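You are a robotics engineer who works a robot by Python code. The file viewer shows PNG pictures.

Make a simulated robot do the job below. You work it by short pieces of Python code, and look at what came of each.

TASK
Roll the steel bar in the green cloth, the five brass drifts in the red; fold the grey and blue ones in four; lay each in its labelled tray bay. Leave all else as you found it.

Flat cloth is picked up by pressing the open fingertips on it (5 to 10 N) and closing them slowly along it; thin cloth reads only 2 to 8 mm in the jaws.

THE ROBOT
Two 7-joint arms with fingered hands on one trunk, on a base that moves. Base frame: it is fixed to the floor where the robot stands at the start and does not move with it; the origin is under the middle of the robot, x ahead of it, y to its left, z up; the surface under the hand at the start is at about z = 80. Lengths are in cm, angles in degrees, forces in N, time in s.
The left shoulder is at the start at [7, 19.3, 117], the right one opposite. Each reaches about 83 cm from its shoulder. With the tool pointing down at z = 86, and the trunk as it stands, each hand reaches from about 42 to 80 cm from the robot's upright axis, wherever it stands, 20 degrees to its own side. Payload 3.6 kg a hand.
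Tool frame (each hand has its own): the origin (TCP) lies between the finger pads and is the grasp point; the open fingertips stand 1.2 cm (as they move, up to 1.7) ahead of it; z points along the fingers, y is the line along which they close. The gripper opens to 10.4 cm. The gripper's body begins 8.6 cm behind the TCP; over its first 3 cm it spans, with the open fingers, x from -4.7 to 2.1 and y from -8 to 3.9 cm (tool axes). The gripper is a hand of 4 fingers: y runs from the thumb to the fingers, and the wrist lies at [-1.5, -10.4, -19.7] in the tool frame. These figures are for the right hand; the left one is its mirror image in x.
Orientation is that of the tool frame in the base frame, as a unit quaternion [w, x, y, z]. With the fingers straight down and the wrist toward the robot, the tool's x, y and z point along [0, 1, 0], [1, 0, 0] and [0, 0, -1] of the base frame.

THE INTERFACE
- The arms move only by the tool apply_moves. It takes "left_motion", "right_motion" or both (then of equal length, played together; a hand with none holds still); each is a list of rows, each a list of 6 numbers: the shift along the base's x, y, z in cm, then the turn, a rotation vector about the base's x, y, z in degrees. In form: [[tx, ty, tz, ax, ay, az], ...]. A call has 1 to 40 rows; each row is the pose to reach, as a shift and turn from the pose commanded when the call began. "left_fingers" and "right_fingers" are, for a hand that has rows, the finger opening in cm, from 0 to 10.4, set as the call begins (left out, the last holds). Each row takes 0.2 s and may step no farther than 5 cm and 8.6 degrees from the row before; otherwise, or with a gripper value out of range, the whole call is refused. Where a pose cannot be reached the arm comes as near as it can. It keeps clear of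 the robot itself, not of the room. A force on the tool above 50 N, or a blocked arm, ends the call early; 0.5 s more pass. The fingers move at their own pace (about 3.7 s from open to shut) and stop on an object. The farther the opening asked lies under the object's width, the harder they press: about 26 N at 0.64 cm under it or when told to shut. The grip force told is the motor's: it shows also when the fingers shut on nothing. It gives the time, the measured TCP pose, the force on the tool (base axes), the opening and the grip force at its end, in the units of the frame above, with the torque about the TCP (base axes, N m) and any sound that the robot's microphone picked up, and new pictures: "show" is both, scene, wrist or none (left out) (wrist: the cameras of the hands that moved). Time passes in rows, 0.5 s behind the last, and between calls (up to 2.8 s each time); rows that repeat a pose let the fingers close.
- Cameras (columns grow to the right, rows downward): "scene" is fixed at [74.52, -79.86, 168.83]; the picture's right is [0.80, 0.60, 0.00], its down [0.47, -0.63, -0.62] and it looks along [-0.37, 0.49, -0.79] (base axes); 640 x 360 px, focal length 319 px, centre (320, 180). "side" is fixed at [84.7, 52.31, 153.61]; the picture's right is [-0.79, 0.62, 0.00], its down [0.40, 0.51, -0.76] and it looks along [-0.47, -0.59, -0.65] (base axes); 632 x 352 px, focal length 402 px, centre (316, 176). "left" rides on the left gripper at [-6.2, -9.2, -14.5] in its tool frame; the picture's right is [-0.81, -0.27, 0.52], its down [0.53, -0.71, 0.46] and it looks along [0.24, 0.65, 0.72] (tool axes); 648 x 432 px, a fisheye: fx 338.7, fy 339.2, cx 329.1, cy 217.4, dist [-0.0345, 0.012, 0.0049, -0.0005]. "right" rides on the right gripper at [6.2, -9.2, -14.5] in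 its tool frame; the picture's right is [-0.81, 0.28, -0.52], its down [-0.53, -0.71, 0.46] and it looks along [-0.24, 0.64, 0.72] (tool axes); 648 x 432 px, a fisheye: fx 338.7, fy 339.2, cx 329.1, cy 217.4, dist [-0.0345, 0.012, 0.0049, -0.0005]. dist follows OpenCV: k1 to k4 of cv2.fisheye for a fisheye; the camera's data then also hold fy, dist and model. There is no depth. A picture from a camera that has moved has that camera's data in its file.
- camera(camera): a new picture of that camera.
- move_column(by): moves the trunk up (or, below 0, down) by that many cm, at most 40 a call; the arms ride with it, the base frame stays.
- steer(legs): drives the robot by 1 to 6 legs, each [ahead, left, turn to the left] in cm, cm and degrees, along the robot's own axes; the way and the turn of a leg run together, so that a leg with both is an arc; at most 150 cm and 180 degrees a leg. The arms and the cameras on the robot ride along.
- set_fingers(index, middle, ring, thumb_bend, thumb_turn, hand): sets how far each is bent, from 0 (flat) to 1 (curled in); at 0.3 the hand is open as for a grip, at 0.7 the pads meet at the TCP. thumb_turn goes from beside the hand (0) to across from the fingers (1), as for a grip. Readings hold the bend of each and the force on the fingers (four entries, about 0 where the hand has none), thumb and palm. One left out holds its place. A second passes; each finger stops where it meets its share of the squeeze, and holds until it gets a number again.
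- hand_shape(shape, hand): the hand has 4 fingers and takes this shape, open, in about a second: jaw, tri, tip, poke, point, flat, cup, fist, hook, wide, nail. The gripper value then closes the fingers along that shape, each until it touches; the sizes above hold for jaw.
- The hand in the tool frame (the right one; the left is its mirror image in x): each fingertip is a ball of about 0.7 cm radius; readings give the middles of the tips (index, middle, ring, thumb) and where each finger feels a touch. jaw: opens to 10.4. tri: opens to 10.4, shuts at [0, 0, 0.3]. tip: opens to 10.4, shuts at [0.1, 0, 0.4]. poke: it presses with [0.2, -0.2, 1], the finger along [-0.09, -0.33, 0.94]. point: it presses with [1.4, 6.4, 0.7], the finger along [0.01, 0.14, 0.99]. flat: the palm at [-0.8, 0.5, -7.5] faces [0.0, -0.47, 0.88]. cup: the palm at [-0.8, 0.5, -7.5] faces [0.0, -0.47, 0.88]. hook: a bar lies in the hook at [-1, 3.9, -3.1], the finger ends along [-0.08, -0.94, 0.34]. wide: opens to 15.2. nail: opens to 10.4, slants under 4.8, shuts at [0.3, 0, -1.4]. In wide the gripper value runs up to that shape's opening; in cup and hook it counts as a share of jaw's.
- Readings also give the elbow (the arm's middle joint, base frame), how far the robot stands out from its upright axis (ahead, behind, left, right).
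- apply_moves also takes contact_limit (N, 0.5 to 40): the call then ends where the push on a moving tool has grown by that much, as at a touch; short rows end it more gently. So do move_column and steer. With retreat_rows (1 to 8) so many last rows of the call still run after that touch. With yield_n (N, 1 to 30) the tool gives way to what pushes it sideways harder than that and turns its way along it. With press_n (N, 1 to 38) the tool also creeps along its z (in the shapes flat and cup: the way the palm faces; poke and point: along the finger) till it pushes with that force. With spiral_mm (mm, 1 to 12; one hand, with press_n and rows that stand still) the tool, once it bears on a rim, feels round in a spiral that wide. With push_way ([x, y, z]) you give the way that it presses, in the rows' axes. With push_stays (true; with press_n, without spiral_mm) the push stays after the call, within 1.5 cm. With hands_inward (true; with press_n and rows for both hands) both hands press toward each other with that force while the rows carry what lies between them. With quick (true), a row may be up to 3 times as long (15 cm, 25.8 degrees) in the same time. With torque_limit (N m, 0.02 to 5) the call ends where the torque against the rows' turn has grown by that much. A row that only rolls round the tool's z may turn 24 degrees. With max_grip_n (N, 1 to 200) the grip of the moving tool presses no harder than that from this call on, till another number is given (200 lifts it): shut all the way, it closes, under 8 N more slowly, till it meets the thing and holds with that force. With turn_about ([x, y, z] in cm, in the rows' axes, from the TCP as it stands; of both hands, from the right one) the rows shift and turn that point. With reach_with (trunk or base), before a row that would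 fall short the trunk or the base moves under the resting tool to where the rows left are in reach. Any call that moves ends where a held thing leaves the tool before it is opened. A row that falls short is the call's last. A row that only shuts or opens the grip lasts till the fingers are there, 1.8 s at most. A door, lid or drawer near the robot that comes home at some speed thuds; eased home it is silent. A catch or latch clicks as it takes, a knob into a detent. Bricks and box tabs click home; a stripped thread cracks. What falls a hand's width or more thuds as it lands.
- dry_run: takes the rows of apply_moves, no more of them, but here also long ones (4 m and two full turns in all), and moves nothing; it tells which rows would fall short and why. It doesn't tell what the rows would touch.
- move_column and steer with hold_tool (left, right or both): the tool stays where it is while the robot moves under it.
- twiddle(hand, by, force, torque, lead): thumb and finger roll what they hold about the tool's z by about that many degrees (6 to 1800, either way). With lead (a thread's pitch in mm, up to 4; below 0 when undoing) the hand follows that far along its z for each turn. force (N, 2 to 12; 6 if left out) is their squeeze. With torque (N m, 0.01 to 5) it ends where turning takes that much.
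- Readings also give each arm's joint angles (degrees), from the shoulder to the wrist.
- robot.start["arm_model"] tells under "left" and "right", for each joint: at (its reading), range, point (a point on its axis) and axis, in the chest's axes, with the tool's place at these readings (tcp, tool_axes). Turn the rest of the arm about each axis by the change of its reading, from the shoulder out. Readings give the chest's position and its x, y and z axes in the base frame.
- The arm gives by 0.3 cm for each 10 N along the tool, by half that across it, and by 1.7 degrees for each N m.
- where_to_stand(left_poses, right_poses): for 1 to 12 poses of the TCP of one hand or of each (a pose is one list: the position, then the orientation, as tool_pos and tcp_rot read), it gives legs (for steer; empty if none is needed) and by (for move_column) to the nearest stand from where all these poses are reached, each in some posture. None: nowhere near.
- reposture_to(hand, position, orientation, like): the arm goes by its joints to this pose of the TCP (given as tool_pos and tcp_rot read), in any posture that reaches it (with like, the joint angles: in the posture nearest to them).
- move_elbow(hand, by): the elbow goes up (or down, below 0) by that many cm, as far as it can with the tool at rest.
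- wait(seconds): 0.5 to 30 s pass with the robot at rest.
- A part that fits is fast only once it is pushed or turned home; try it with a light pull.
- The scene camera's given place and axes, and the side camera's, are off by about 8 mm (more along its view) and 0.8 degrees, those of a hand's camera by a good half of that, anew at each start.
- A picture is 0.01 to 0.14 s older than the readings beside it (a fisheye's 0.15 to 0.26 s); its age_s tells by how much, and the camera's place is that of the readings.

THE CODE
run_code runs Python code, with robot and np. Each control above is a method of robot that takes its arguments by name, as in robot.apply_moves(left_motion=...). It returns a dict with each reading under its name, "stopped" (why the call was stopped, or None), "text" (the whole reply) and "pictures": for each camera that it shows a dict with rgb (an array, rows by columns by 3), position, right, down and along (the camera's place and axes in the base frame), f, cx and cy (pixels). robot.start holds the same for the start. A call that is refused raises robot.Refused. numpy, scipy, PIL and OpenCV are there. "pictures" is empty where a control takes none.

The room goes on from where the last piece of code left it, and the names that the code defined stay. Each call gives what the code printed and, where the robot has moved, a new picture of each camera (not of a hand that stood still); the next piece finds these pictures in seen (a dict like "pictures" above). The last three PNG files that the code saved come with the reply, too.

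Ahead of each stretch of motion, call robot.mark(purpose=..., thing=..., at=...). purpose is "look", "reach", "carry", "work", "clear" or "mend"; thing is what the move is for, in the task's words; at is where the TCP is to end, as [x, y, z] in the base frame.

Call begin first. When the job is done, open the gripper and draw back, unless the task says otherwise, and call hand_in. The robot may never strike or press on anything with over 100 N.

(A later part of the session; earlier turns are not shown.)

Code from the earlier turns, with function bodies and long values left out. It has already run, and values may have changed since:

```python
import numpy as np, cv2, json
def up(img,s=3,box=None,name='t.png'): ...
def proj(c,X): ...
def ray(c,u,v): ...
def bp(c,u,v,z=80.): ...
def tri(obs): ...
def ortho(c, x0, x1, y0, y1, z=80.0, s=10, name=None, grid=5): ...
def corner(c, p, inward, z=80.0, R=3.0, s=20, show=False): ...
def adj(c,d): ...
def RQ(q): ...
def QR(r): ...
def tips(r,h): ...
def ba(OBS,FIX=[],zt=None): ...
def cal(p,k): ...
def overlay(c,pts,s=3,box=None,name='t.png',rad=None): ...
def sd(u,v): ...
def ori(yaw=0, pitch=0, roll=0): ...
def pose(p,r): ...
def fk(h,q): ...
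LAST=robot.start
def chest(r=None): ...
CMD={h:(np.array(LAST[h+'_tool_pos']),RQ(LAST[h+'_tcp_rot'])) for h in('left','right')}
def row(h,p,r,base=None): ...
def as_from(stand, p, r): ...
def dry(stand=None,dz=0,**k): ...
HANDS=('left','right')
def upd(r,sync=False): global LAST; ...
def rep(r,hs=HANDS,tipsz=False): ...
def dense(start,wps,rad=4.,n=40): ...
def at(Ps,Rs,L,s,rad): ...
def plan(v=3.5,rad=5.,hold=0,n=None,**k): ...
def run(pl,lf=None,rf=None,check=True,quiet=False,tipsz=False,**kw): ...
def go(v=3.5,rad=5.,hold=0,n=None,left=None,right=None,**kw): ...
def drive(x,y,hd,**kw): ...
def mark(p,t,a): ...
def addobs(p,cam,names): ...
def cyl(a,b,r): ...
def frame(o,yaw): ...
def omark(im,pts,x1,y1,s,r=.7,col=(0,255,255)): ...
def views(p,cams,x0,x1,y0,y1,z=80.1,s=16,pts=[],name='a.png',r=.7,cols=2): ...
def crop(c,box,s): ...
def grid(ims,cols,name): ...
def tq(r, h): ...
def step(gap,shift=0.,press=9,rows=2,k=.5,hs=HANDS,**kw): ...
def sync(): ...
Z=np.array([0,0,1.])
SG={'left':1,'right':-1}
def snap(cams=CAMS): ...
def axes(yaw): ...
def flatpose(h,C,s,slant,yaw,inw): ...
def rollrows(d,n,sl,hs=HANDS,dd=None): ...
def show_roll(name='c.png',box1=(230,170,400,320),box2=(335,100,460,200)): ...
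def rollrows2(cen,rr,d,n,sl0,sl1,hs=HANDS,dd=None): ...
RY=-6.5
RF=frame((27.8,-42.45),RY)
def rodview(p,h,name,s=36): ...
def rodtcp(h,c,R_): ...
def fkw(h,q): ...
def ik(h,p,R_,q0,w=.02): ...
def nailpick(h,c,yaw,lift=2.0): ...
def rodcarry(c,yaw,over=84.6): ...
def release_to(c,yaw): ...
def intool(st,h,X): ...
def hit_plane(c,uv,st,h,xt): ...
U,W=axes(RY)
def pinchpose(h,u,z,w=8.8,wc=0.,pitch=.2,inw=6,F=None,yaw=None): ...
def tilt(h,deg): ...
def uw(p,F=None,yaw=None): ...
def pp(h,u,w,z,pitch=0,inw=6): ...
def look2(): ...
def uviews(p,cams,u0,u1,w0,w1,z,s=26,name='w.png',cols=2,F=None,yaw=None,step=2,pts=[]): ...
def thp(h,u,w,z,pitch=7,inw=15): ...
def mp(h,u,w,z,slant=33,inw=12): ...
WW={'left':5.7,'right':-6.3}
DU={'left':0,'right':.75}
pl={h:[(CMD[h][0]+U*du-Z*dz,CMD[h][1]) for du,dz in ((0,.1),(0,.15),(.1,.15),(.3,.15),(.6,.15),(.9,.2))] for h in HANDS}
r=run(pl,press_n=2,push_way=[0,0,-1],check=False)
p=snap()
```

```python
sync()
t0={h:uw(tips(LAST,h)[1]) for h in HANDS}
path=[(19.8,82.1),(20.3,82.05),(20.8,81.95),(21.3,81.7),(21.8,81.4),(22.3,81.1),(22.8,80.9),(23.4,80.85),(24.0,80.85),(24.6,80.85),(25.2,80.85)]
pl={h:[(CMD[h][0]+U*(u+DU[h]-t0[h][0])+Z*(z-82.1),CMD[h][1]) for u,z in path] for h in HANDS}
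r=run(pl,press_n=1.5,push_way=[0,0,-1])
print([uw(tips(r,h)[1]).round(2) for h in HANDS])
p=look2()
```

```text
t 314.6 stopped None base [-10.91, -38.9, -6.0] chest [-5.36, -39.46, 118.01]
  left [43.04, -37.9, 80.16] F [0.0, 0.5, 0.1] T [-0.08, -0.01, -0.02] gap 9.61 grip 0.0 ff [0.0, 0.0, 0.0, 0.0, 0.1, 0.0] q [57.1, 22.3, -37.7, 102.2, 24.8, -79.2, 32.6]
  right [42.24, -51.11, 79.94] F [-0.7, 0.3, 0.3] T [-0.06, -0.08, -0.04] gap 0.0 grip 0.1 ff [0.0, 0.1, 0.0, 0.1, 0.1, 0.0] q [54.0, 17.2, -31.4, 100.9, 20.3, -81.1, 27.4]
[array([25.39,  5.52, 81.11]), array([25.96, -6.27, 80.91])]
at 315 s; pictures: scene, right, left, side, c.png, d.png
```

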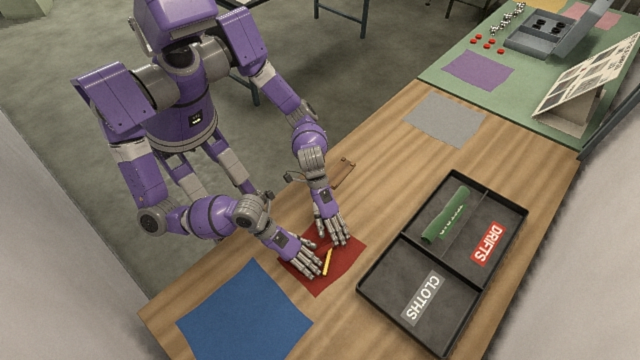

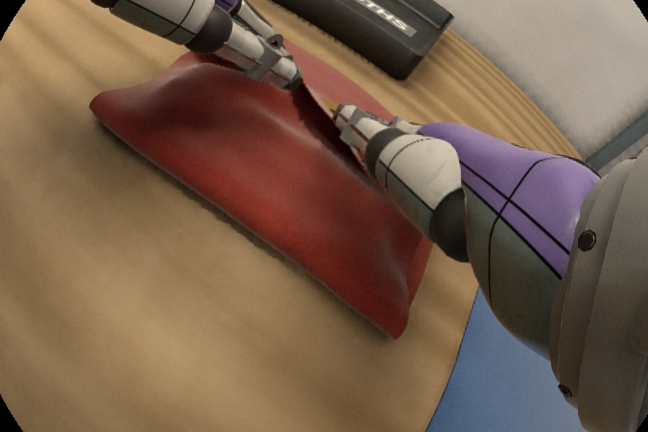

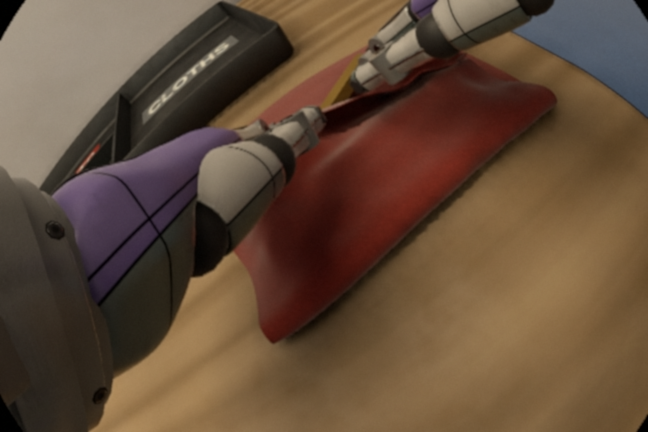

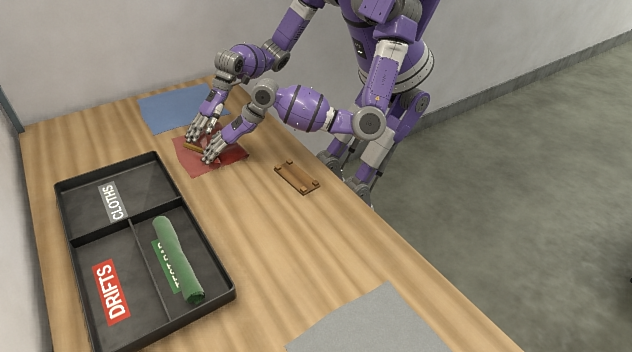

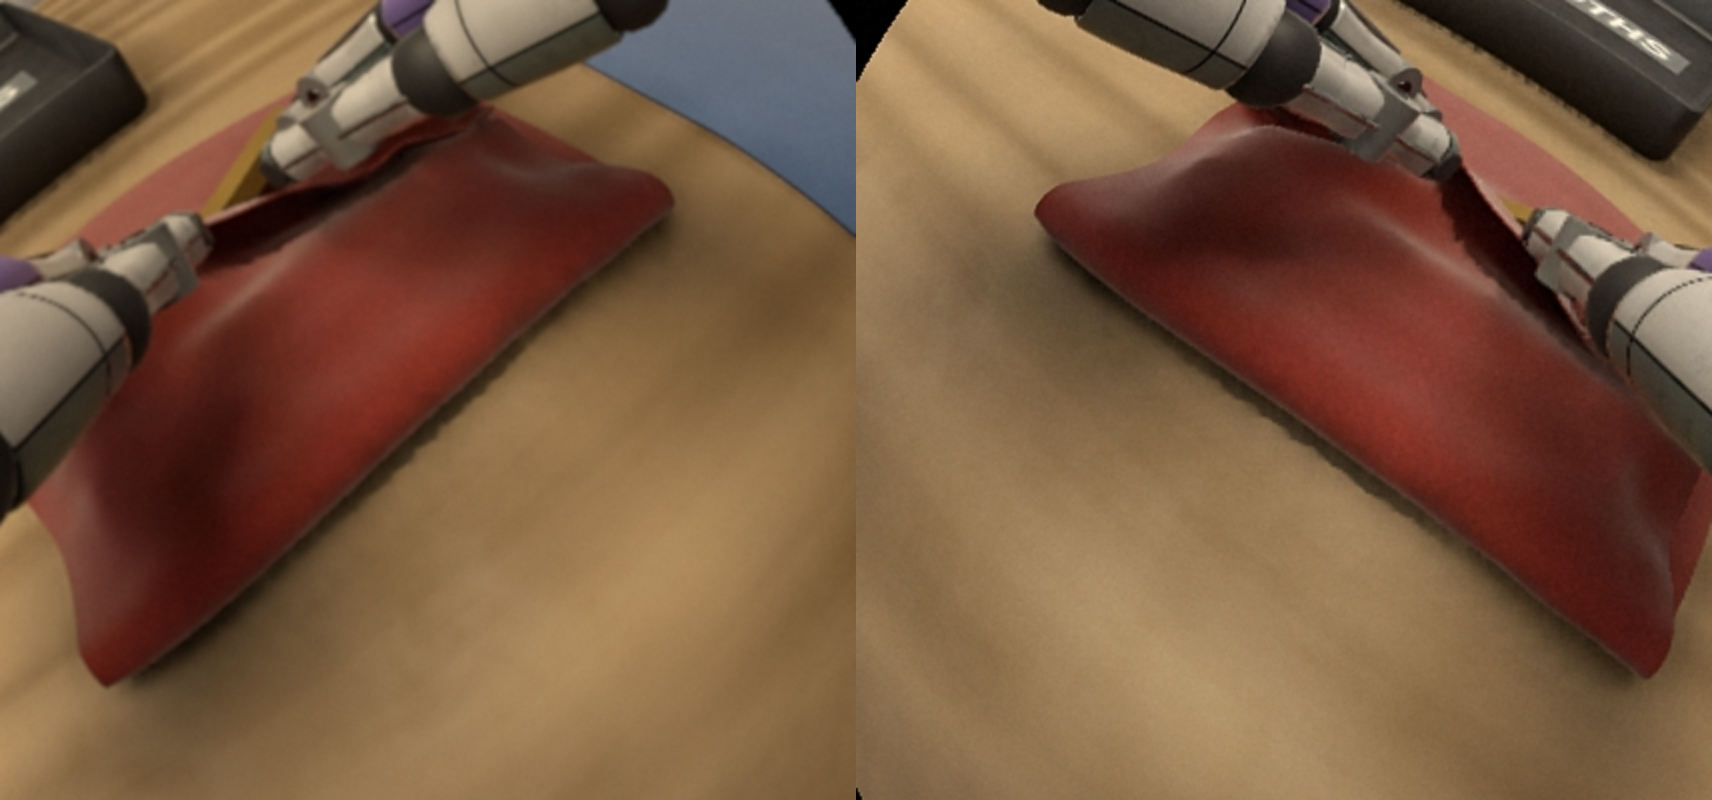

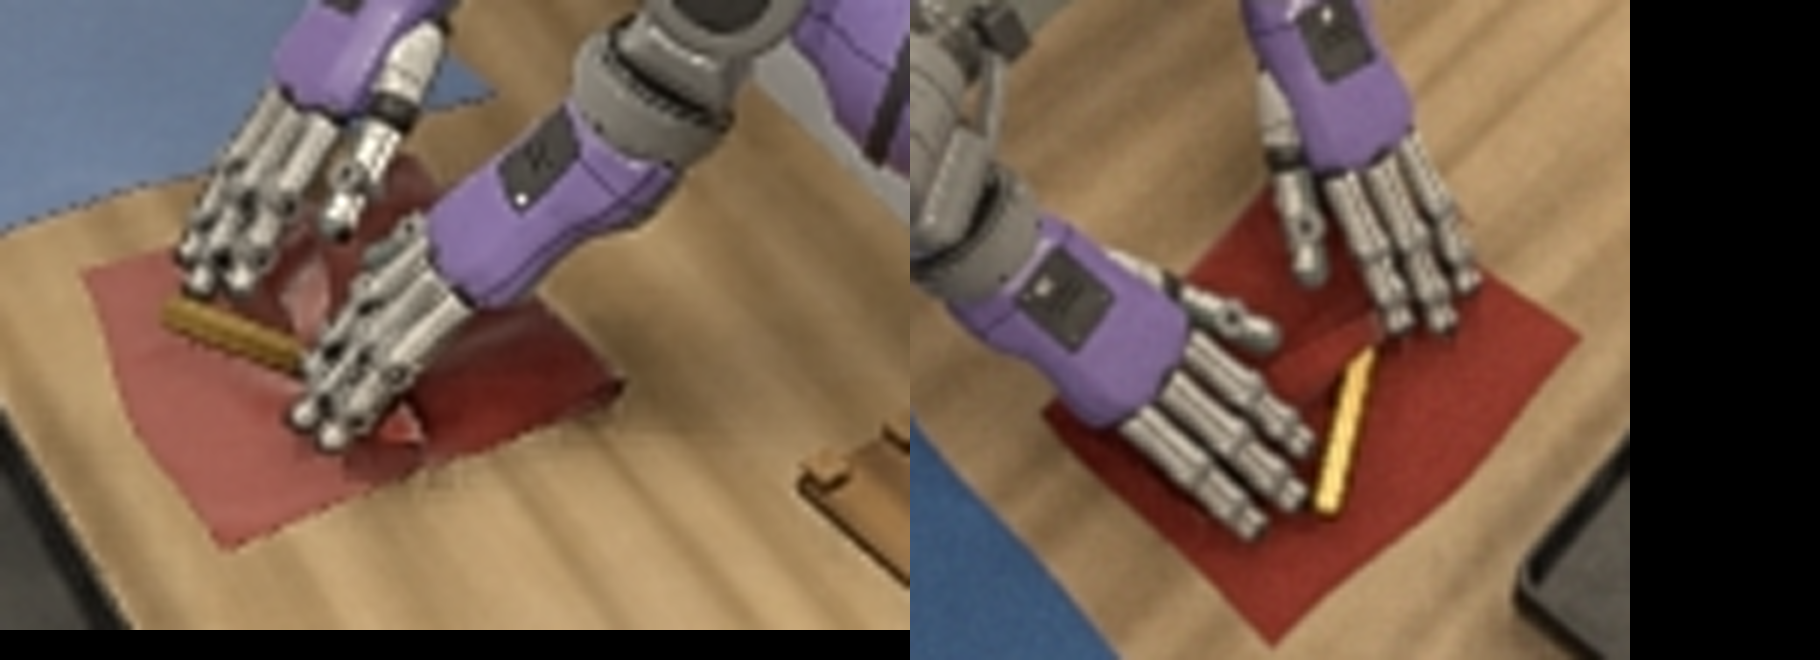

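```python
uviews(p,['left','right','scene','side'],8,34,-14,14,81.0,s=26,pts=np.vstack([tips(LAST,h)[:3] for h in HANDS]))
rep(LAST,tipsz=True)
```

```text
t 314.6 stopped None base [-10.91, -38.9, -6.0] chest [-5.36, -39.46, 118.01]
  left [43.04, -37.9, 80.16] F [0.0, 0.5, 0.1] T [-0.08, -0.01, -0.02] gap 9.61 grip 0.0 ff [0.0, 0.0, 0.0, 0.0, 0.1, 0.0] q [57.1, 22.3, -37.7, 102.2, 24.8, -79.2, 32.6]
    tips [[-1.01, 9.58, -2.39], [1.08, 10.61, -1.86], [3.44, 9.77, -2.41], [-3.99, 5.69, -4.65]] world [[52.13, -41.47, 81.95], [53.65, -39.83, 81.11], [53.58, -37.29, 81.44], [47.8, -42.96, 84.81]]
  right [42.24, -51.11, 79.94] F [-0.7, 0.3, 0.3] T [-0.06, -0.08, -0.04] gap 0.0 grip 0.1 ff [0.0, 0.1, 0.0, 0.1, 0.1, 0.0] q [54.0, 17.2, -31.4, 100.9, 20.3, -81.1, 27.4]
    tips [[1.22, 9.57, -2.36], [-1.09, 10.48, -1.85], [-3.27, 9.83, -2.34], [4.04, 5.63, -4.69]] world [[51.87, -49.45, 81.74], [52.88, -51.62, 80.91], [52.41, -53.88, 81.2], [47.95, -47.19, 84.64]]
at 315 s; pictures: w.png
```

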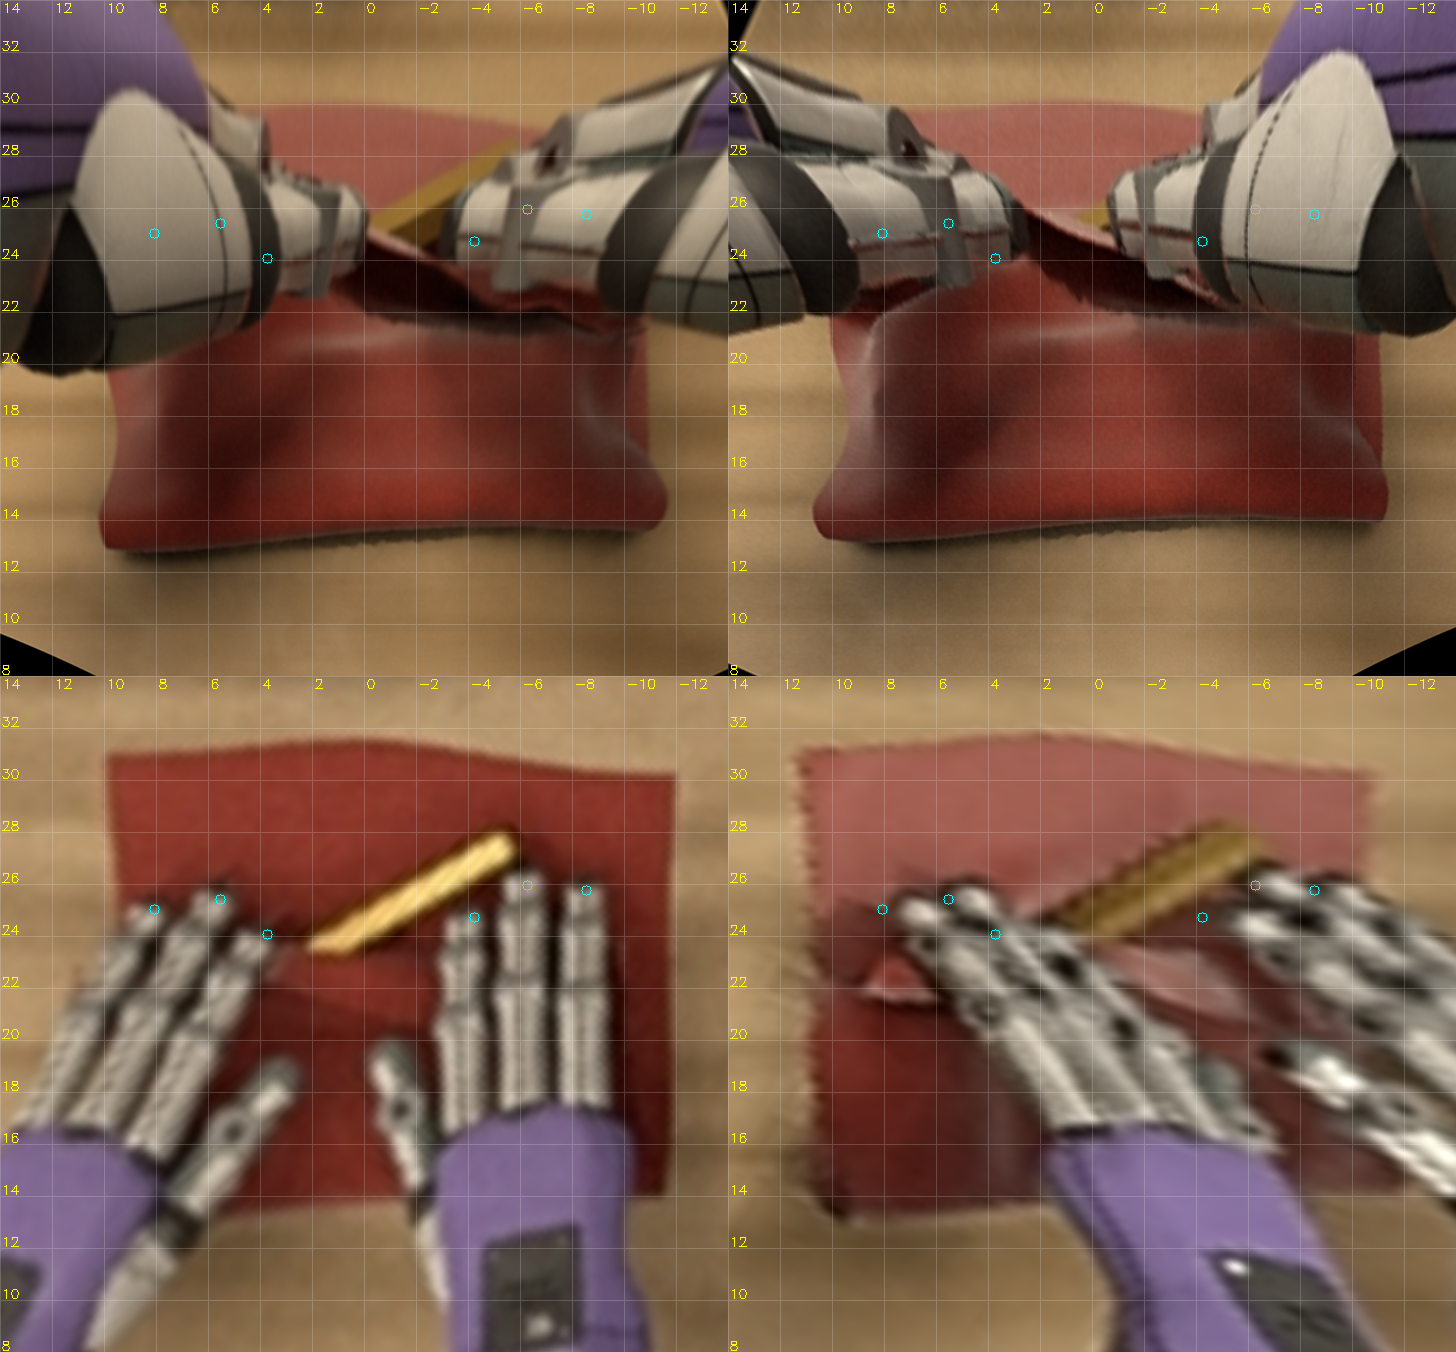

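```python
sync()
mark('mend','brass drift',RF(17,-5,82))
tg={'left':(RF(23,10.5,86.0),ori(RY-10,-8)),'right':(RF(23,-5.8,86.0),ori(RY+12,-9))}
r=go(**{h:[(CMD[h][0]+3*Z,CMD[h][1]),tg[h]] for h in HANDS},v=2.5,rad=2)
for h in HANDS: r=robot.hand_shape(shape='jaw',hand=h);upd(r)
p=look2()
uviews(p,['left','right','scene','side'],8,34,-14,14,81.0,s=26)
```

```text
t 317.3 stopped None base [-10.91, -38.9, -6.0] chest [-5.35, -39.47, 117.97]
  left [51.83, -34.56, 85.97] F [0.3, 0.6, 0.2] T [-0.07, 0.05, -0.02] gap 9.61 grip 0.1 ff [0.0, 0.0, 0.0, 0.1, 0.0, 0.0] q [75.2, 18.6, -36.9, 82.9, 30.1, -85.4, 22.1]
  right [49.96, -50.81, 86.01] F [-0.6, 0.3, -0.1] T [-0.05, -0.09, -0.03] gap 0.0 grip 0.1 ff [0.0, 0.0, 0.1, 0.1, 0.0, 0.0] q [76.0, 11.1, -37.1, 79.6, 25.4, -87.3, 23.6]
at 321 s; pictures: scene, right, left, side, c.png, d.png, w.png
```

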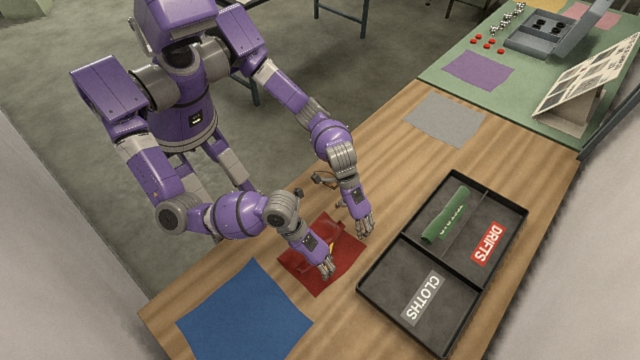

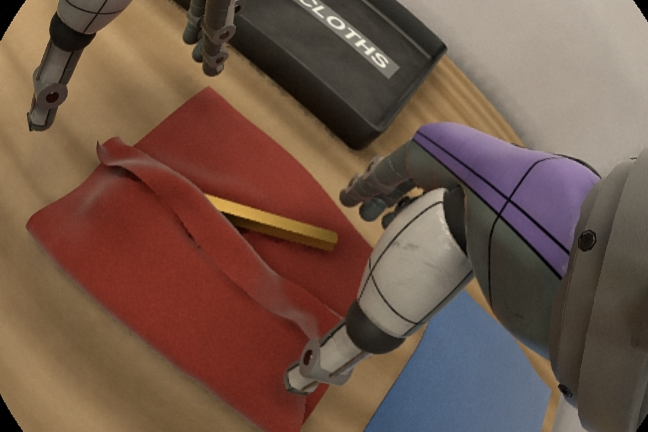

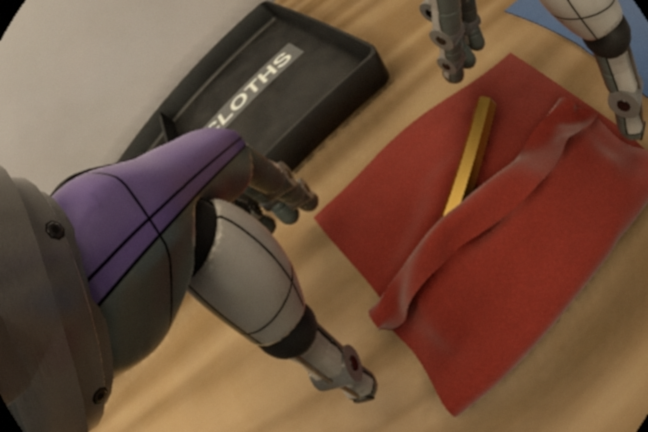

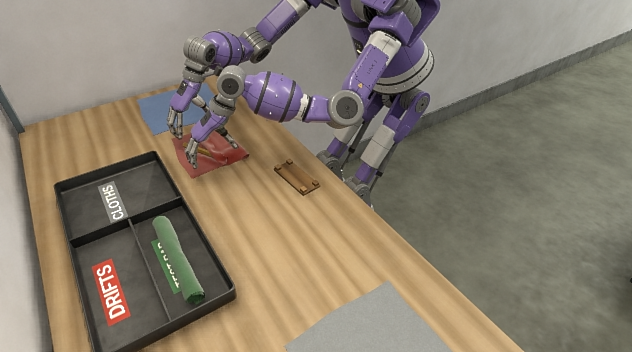

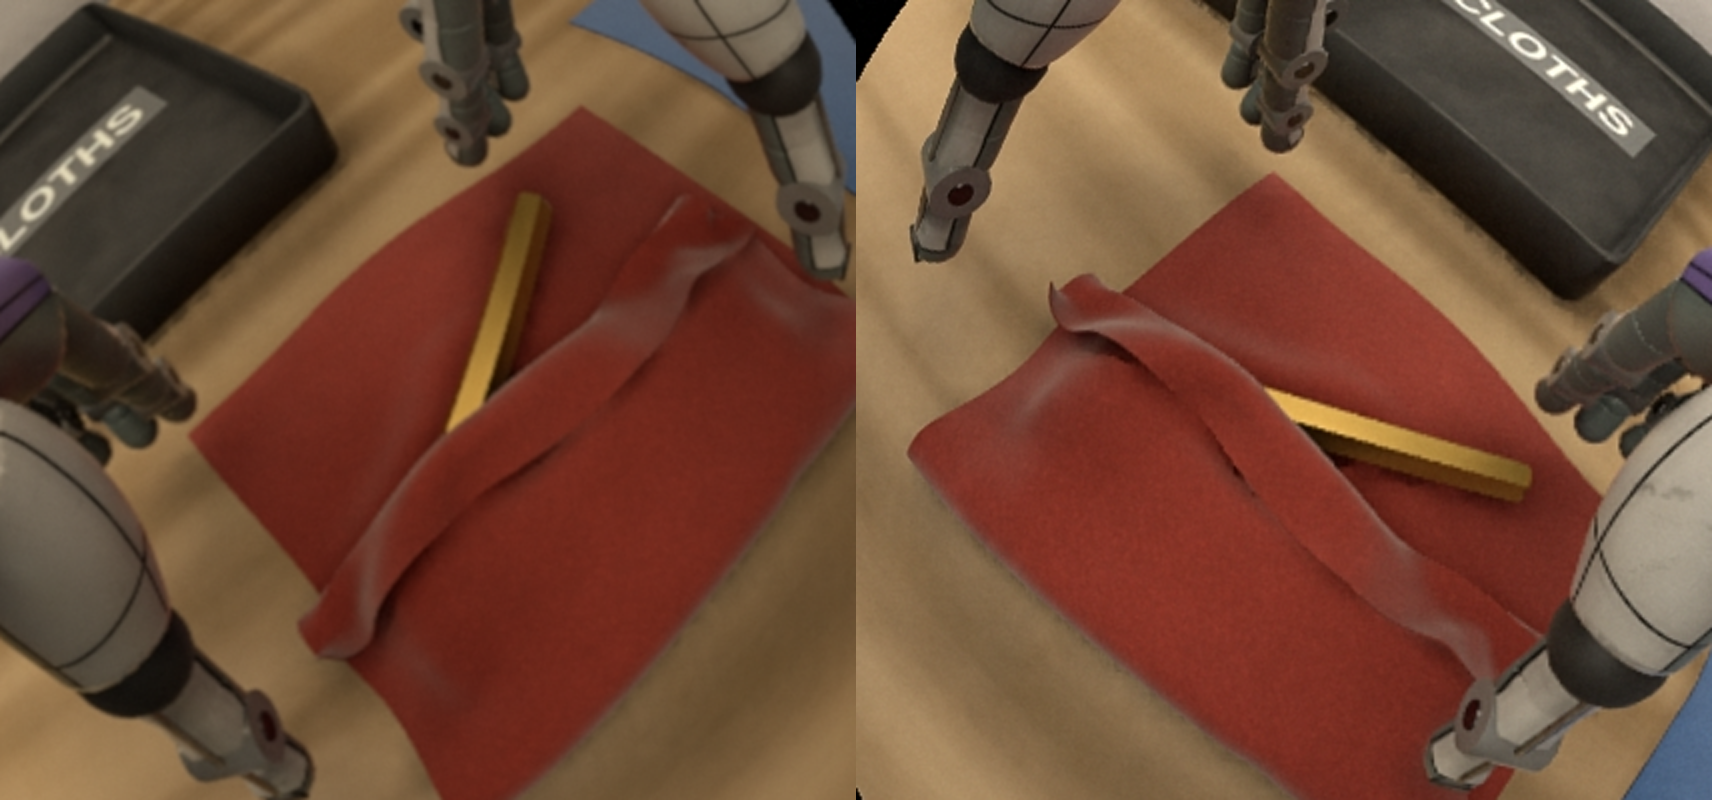

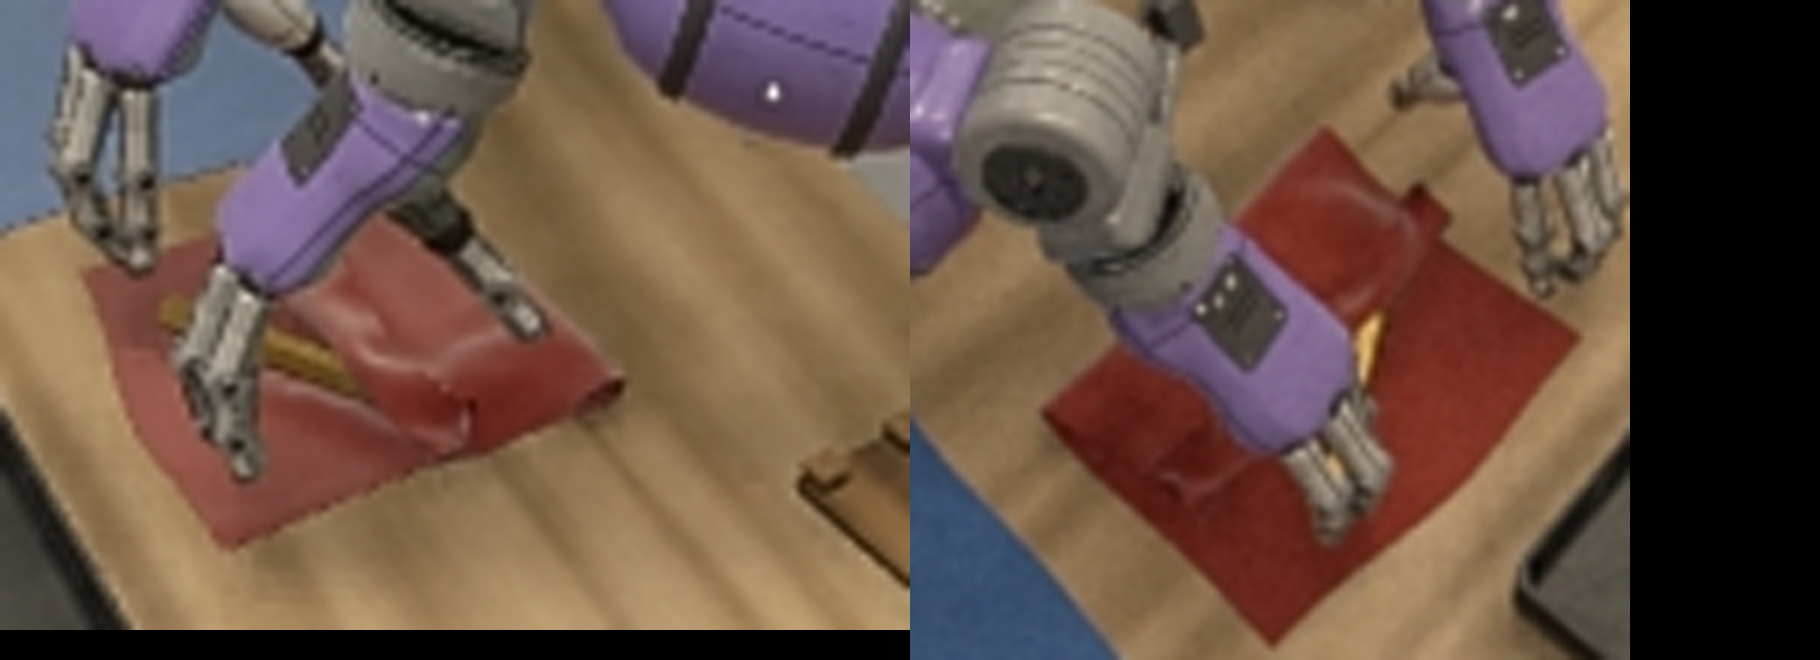

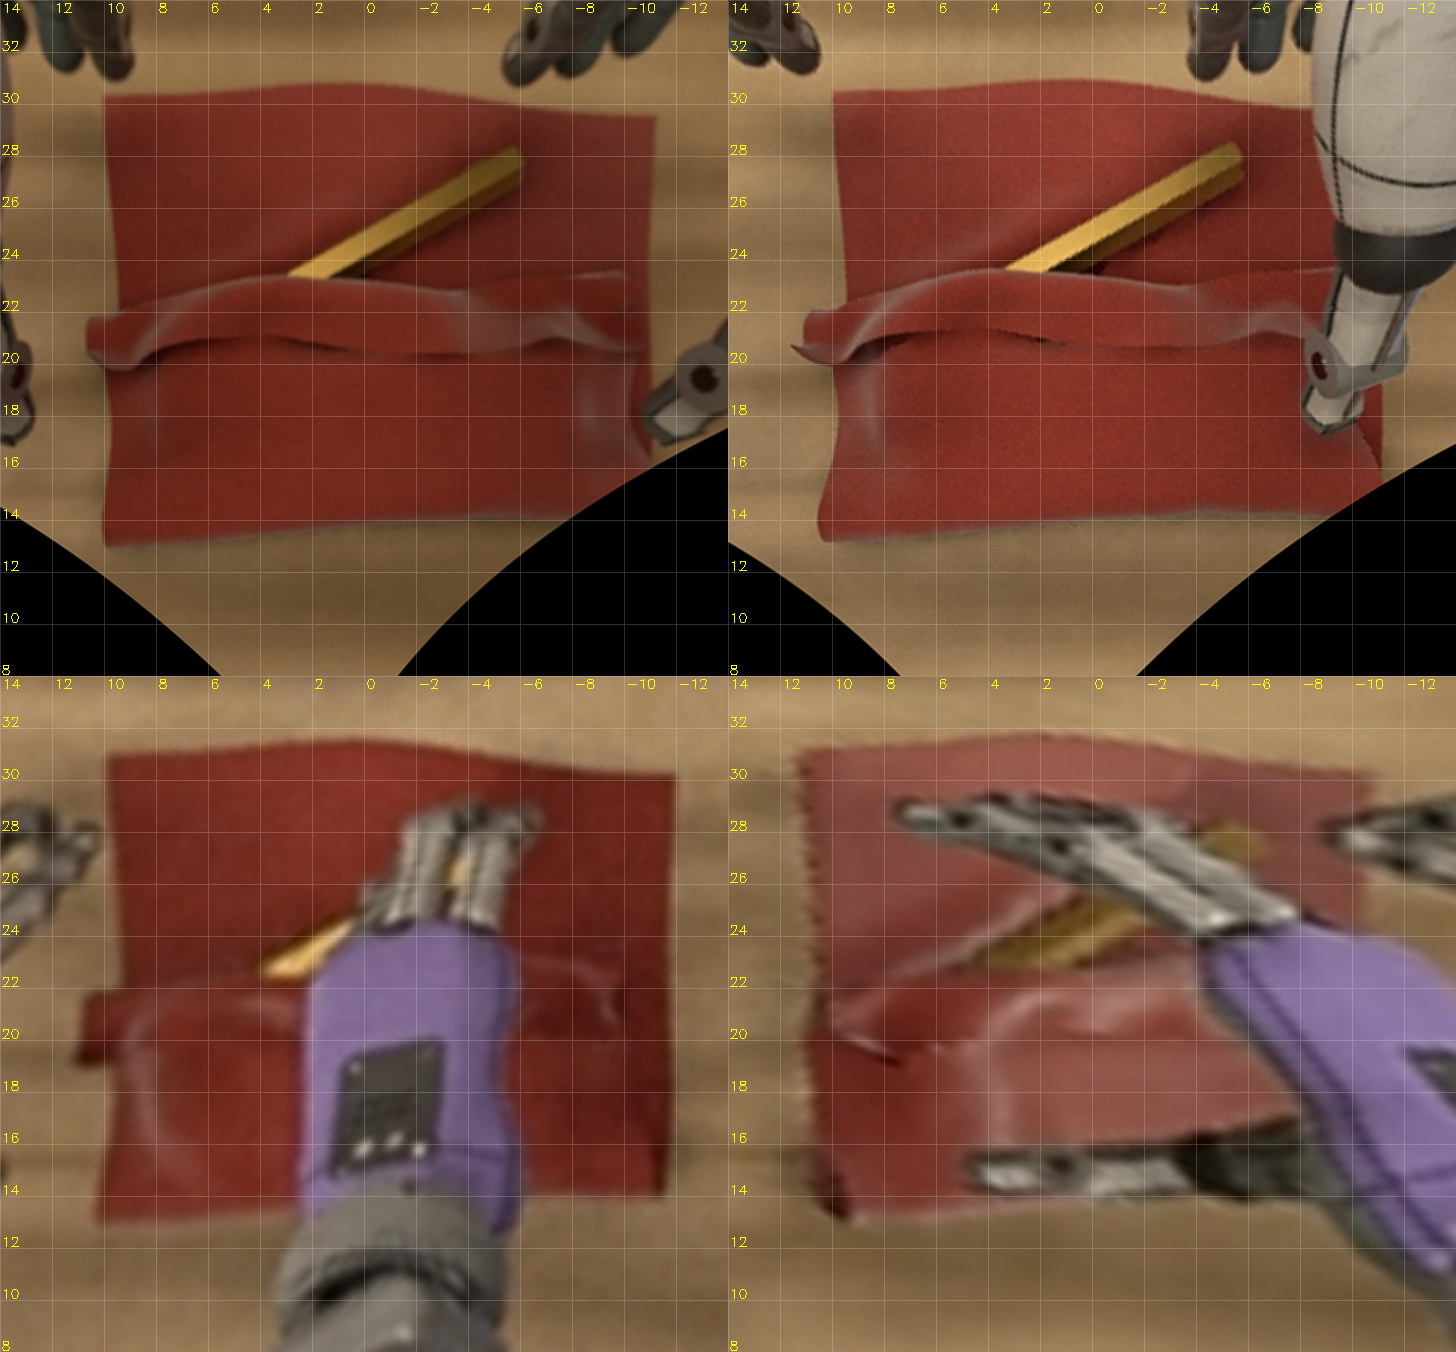

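```python
sync()
IT={h:np.array(LAST[h+'_fingertips'])[0] for h in HANDS};print(LAST['right_fingertips'])
def ip(h,u,w,z,pitch=-13,inw=12):
    R_=ori(RY-inw*SG[h],pitch);return RF(u,w,z)-R_.apply(IT[h]),R_
mark('mend','brass drift',ip('right',23.2,-4.6,81.1)[0])
r=go(right=[ip('right',29.3,-3.7,83.2),ip('right',29.2,-3.7,81.15),ip('right',25.0,-4.4,81.15)],v=1.0,rad=.7,tipsz=True)
p=snap(['left','right','side'])
grid([crop(p['left'],(280,30,648,430),2.),crop(p['right'],(0,50,400,432),2.)],2,'c.png')
```

```text
[[0.72, 6.22, 0.19], [-1.11, 6.0, 0.41], [-2.8, 6.39, -0.13], [0.87, -5.3, 0.38]]
t 324.8 stopped None base [-10.91, -38.9, -6.0] chest [-5.35, -39.47, 117.97]
  right [46.27, -50.99, 82.75] F [0.0, 0.2, 0.4] T [-0.05, -0.08, -0.03] gap 9.5 grip 0.1 ff [0.4, 0.1, 0.0, 0.0, 0.0, 0.1] q [70.5, 12.9, -37.7, 84.9, 25.1, -89.7, 24.8]
    tips [[0.62, 5.87, 0.3], [-1.13, 5.9, 0.38], [-2.73, 6.03, 0.09], [-0.04, -6.01, 0.09]] world [[51.84, -49.83, 81.17], [52.03, -51.57, 81.08], [52.37, -53.14, 81.34], [40.42, -51.6, 83.98]]
at 326 s; pictures: scene, right, side, c.png
```

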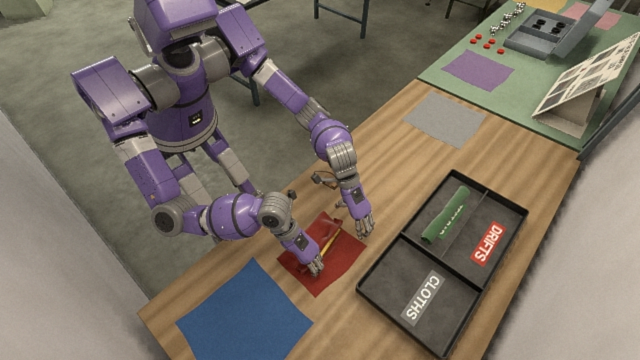

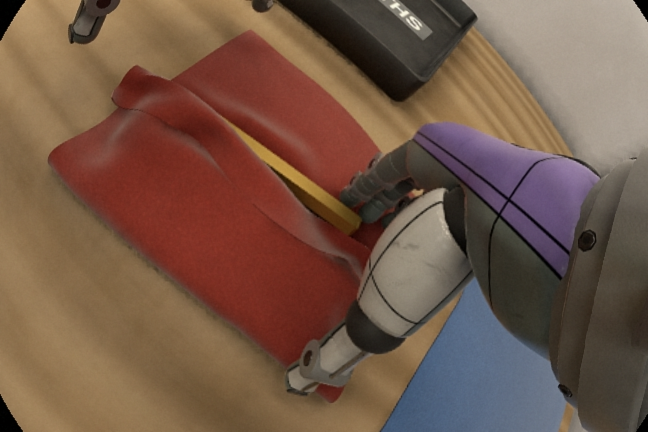

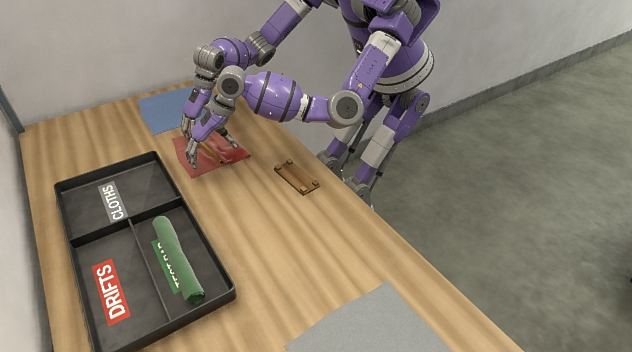

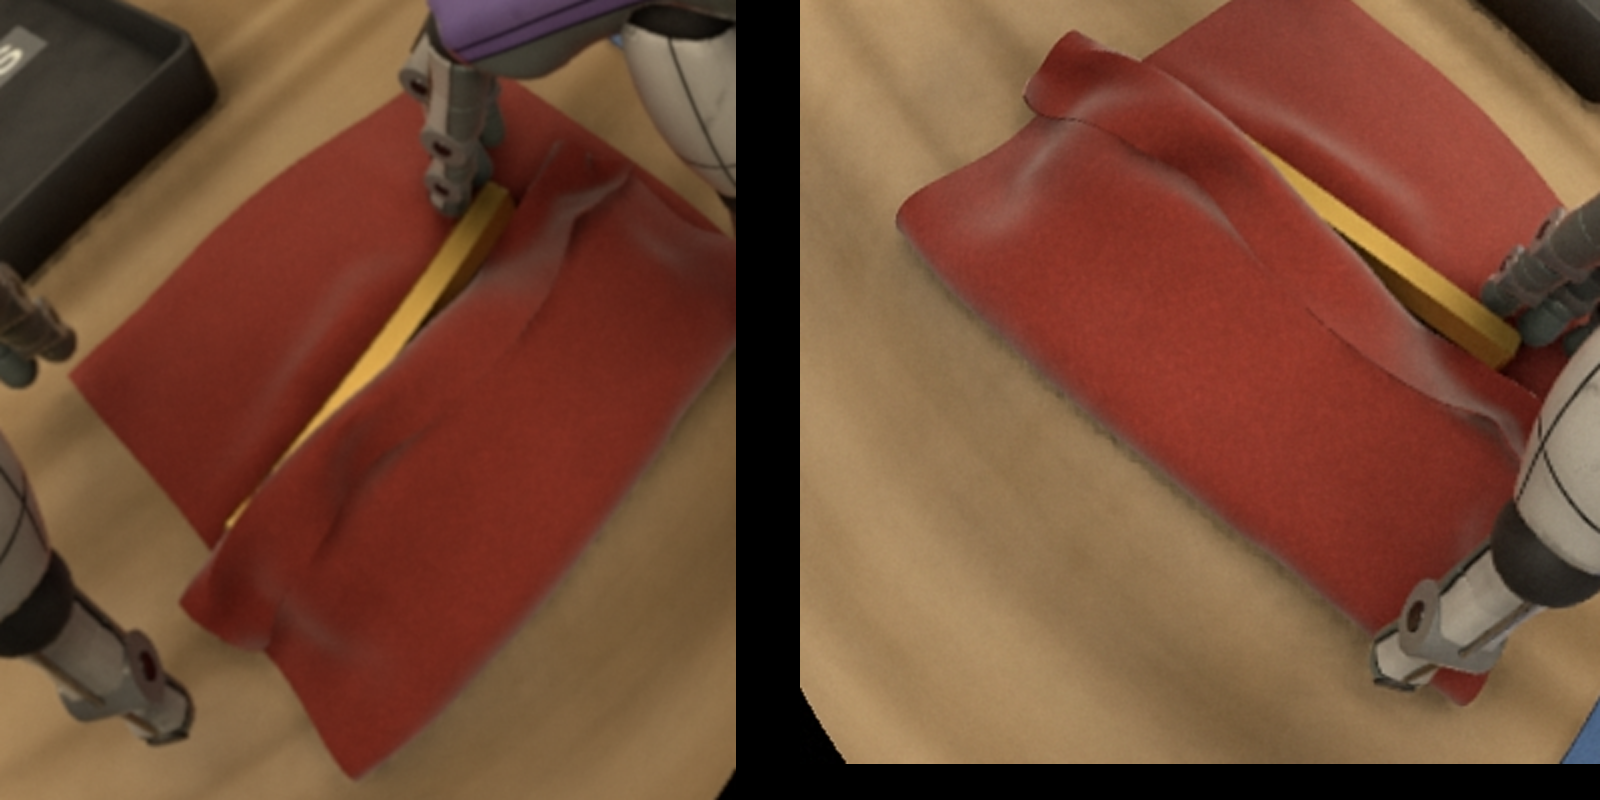

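```python
p=snap()
uviews(p,['left','right','scene','side'],8,34,-14,14,81.0,s=26)
```

```text
at 330 s; pictures: w.png
```

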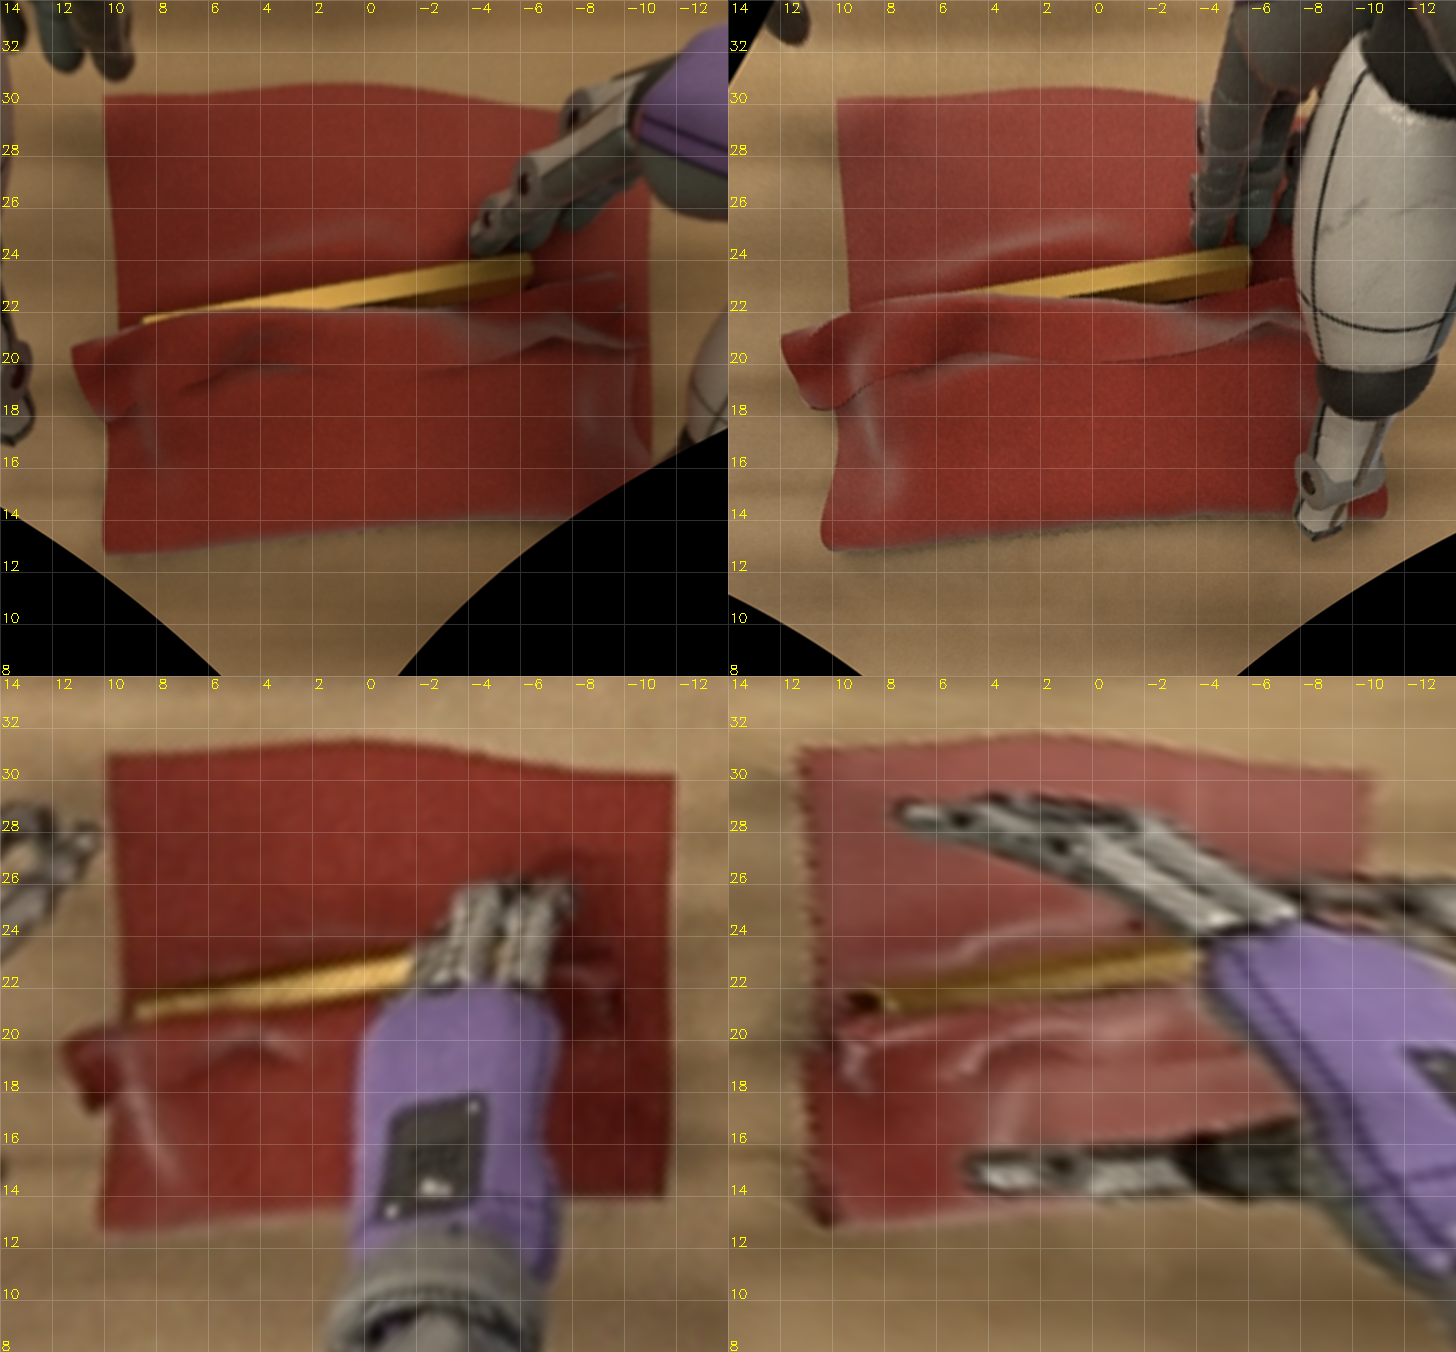

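```python
sync()
IT={h:np.array(LAST[h+'_fingertips'])[0] for h in HANDS};print(IT)
mark('mend','brass drift',ip('left',22.9,4.6,81.1,inw=15)[0])
r=go(left=[ip('left',21.6,10.6,83.0,inw=10),ip('left',21.45,10.2,81.1,inw=10),ip('left',21.65,7.7,81.1,inw=10)],v=1.2,rad=.6,tipsz=True)
p=snap()
uviews(p,['left','right','scene','side'],10,32,-14,14,81.0,s=26,pts=[tips(LAST,h)[0] for h in HANDS])
```

```text
{'left': array([-0.6 ,  5.88,  0.35]), 'right': array([0.62, 5.87, 0.3 ])}
t 333.1 stopped None base [-10.91, -38.9, -6.0] chest [-5.34, -39.46, 117.97]
  left [44.94, -35.06, 82.75] F [0.3, 0.9, 0.2] T [-0.06, 0.03, 0.01] gap 9.9 grip 0.1 ff [0.3, 0.1, 0.1, 0.1, 0.2, 0.0] q [66.7, 20.7, -38.0, 95.2, 28.7, -91.6, 27.9]
    tips [[-0.56, 5.81, 0.31], [0.96, 5.98, 0.39], [2.68, 5.95, 0.01], [0.01, -5.87, 0.25]] world [[50.15, -37.18, 81.16], [50.72, -35.76, 81.05], [51.26, -34.13, 81.43], [39.4, -33.42, 83.81]]
at 335 s; pictures: scene, left, side, w.png
```

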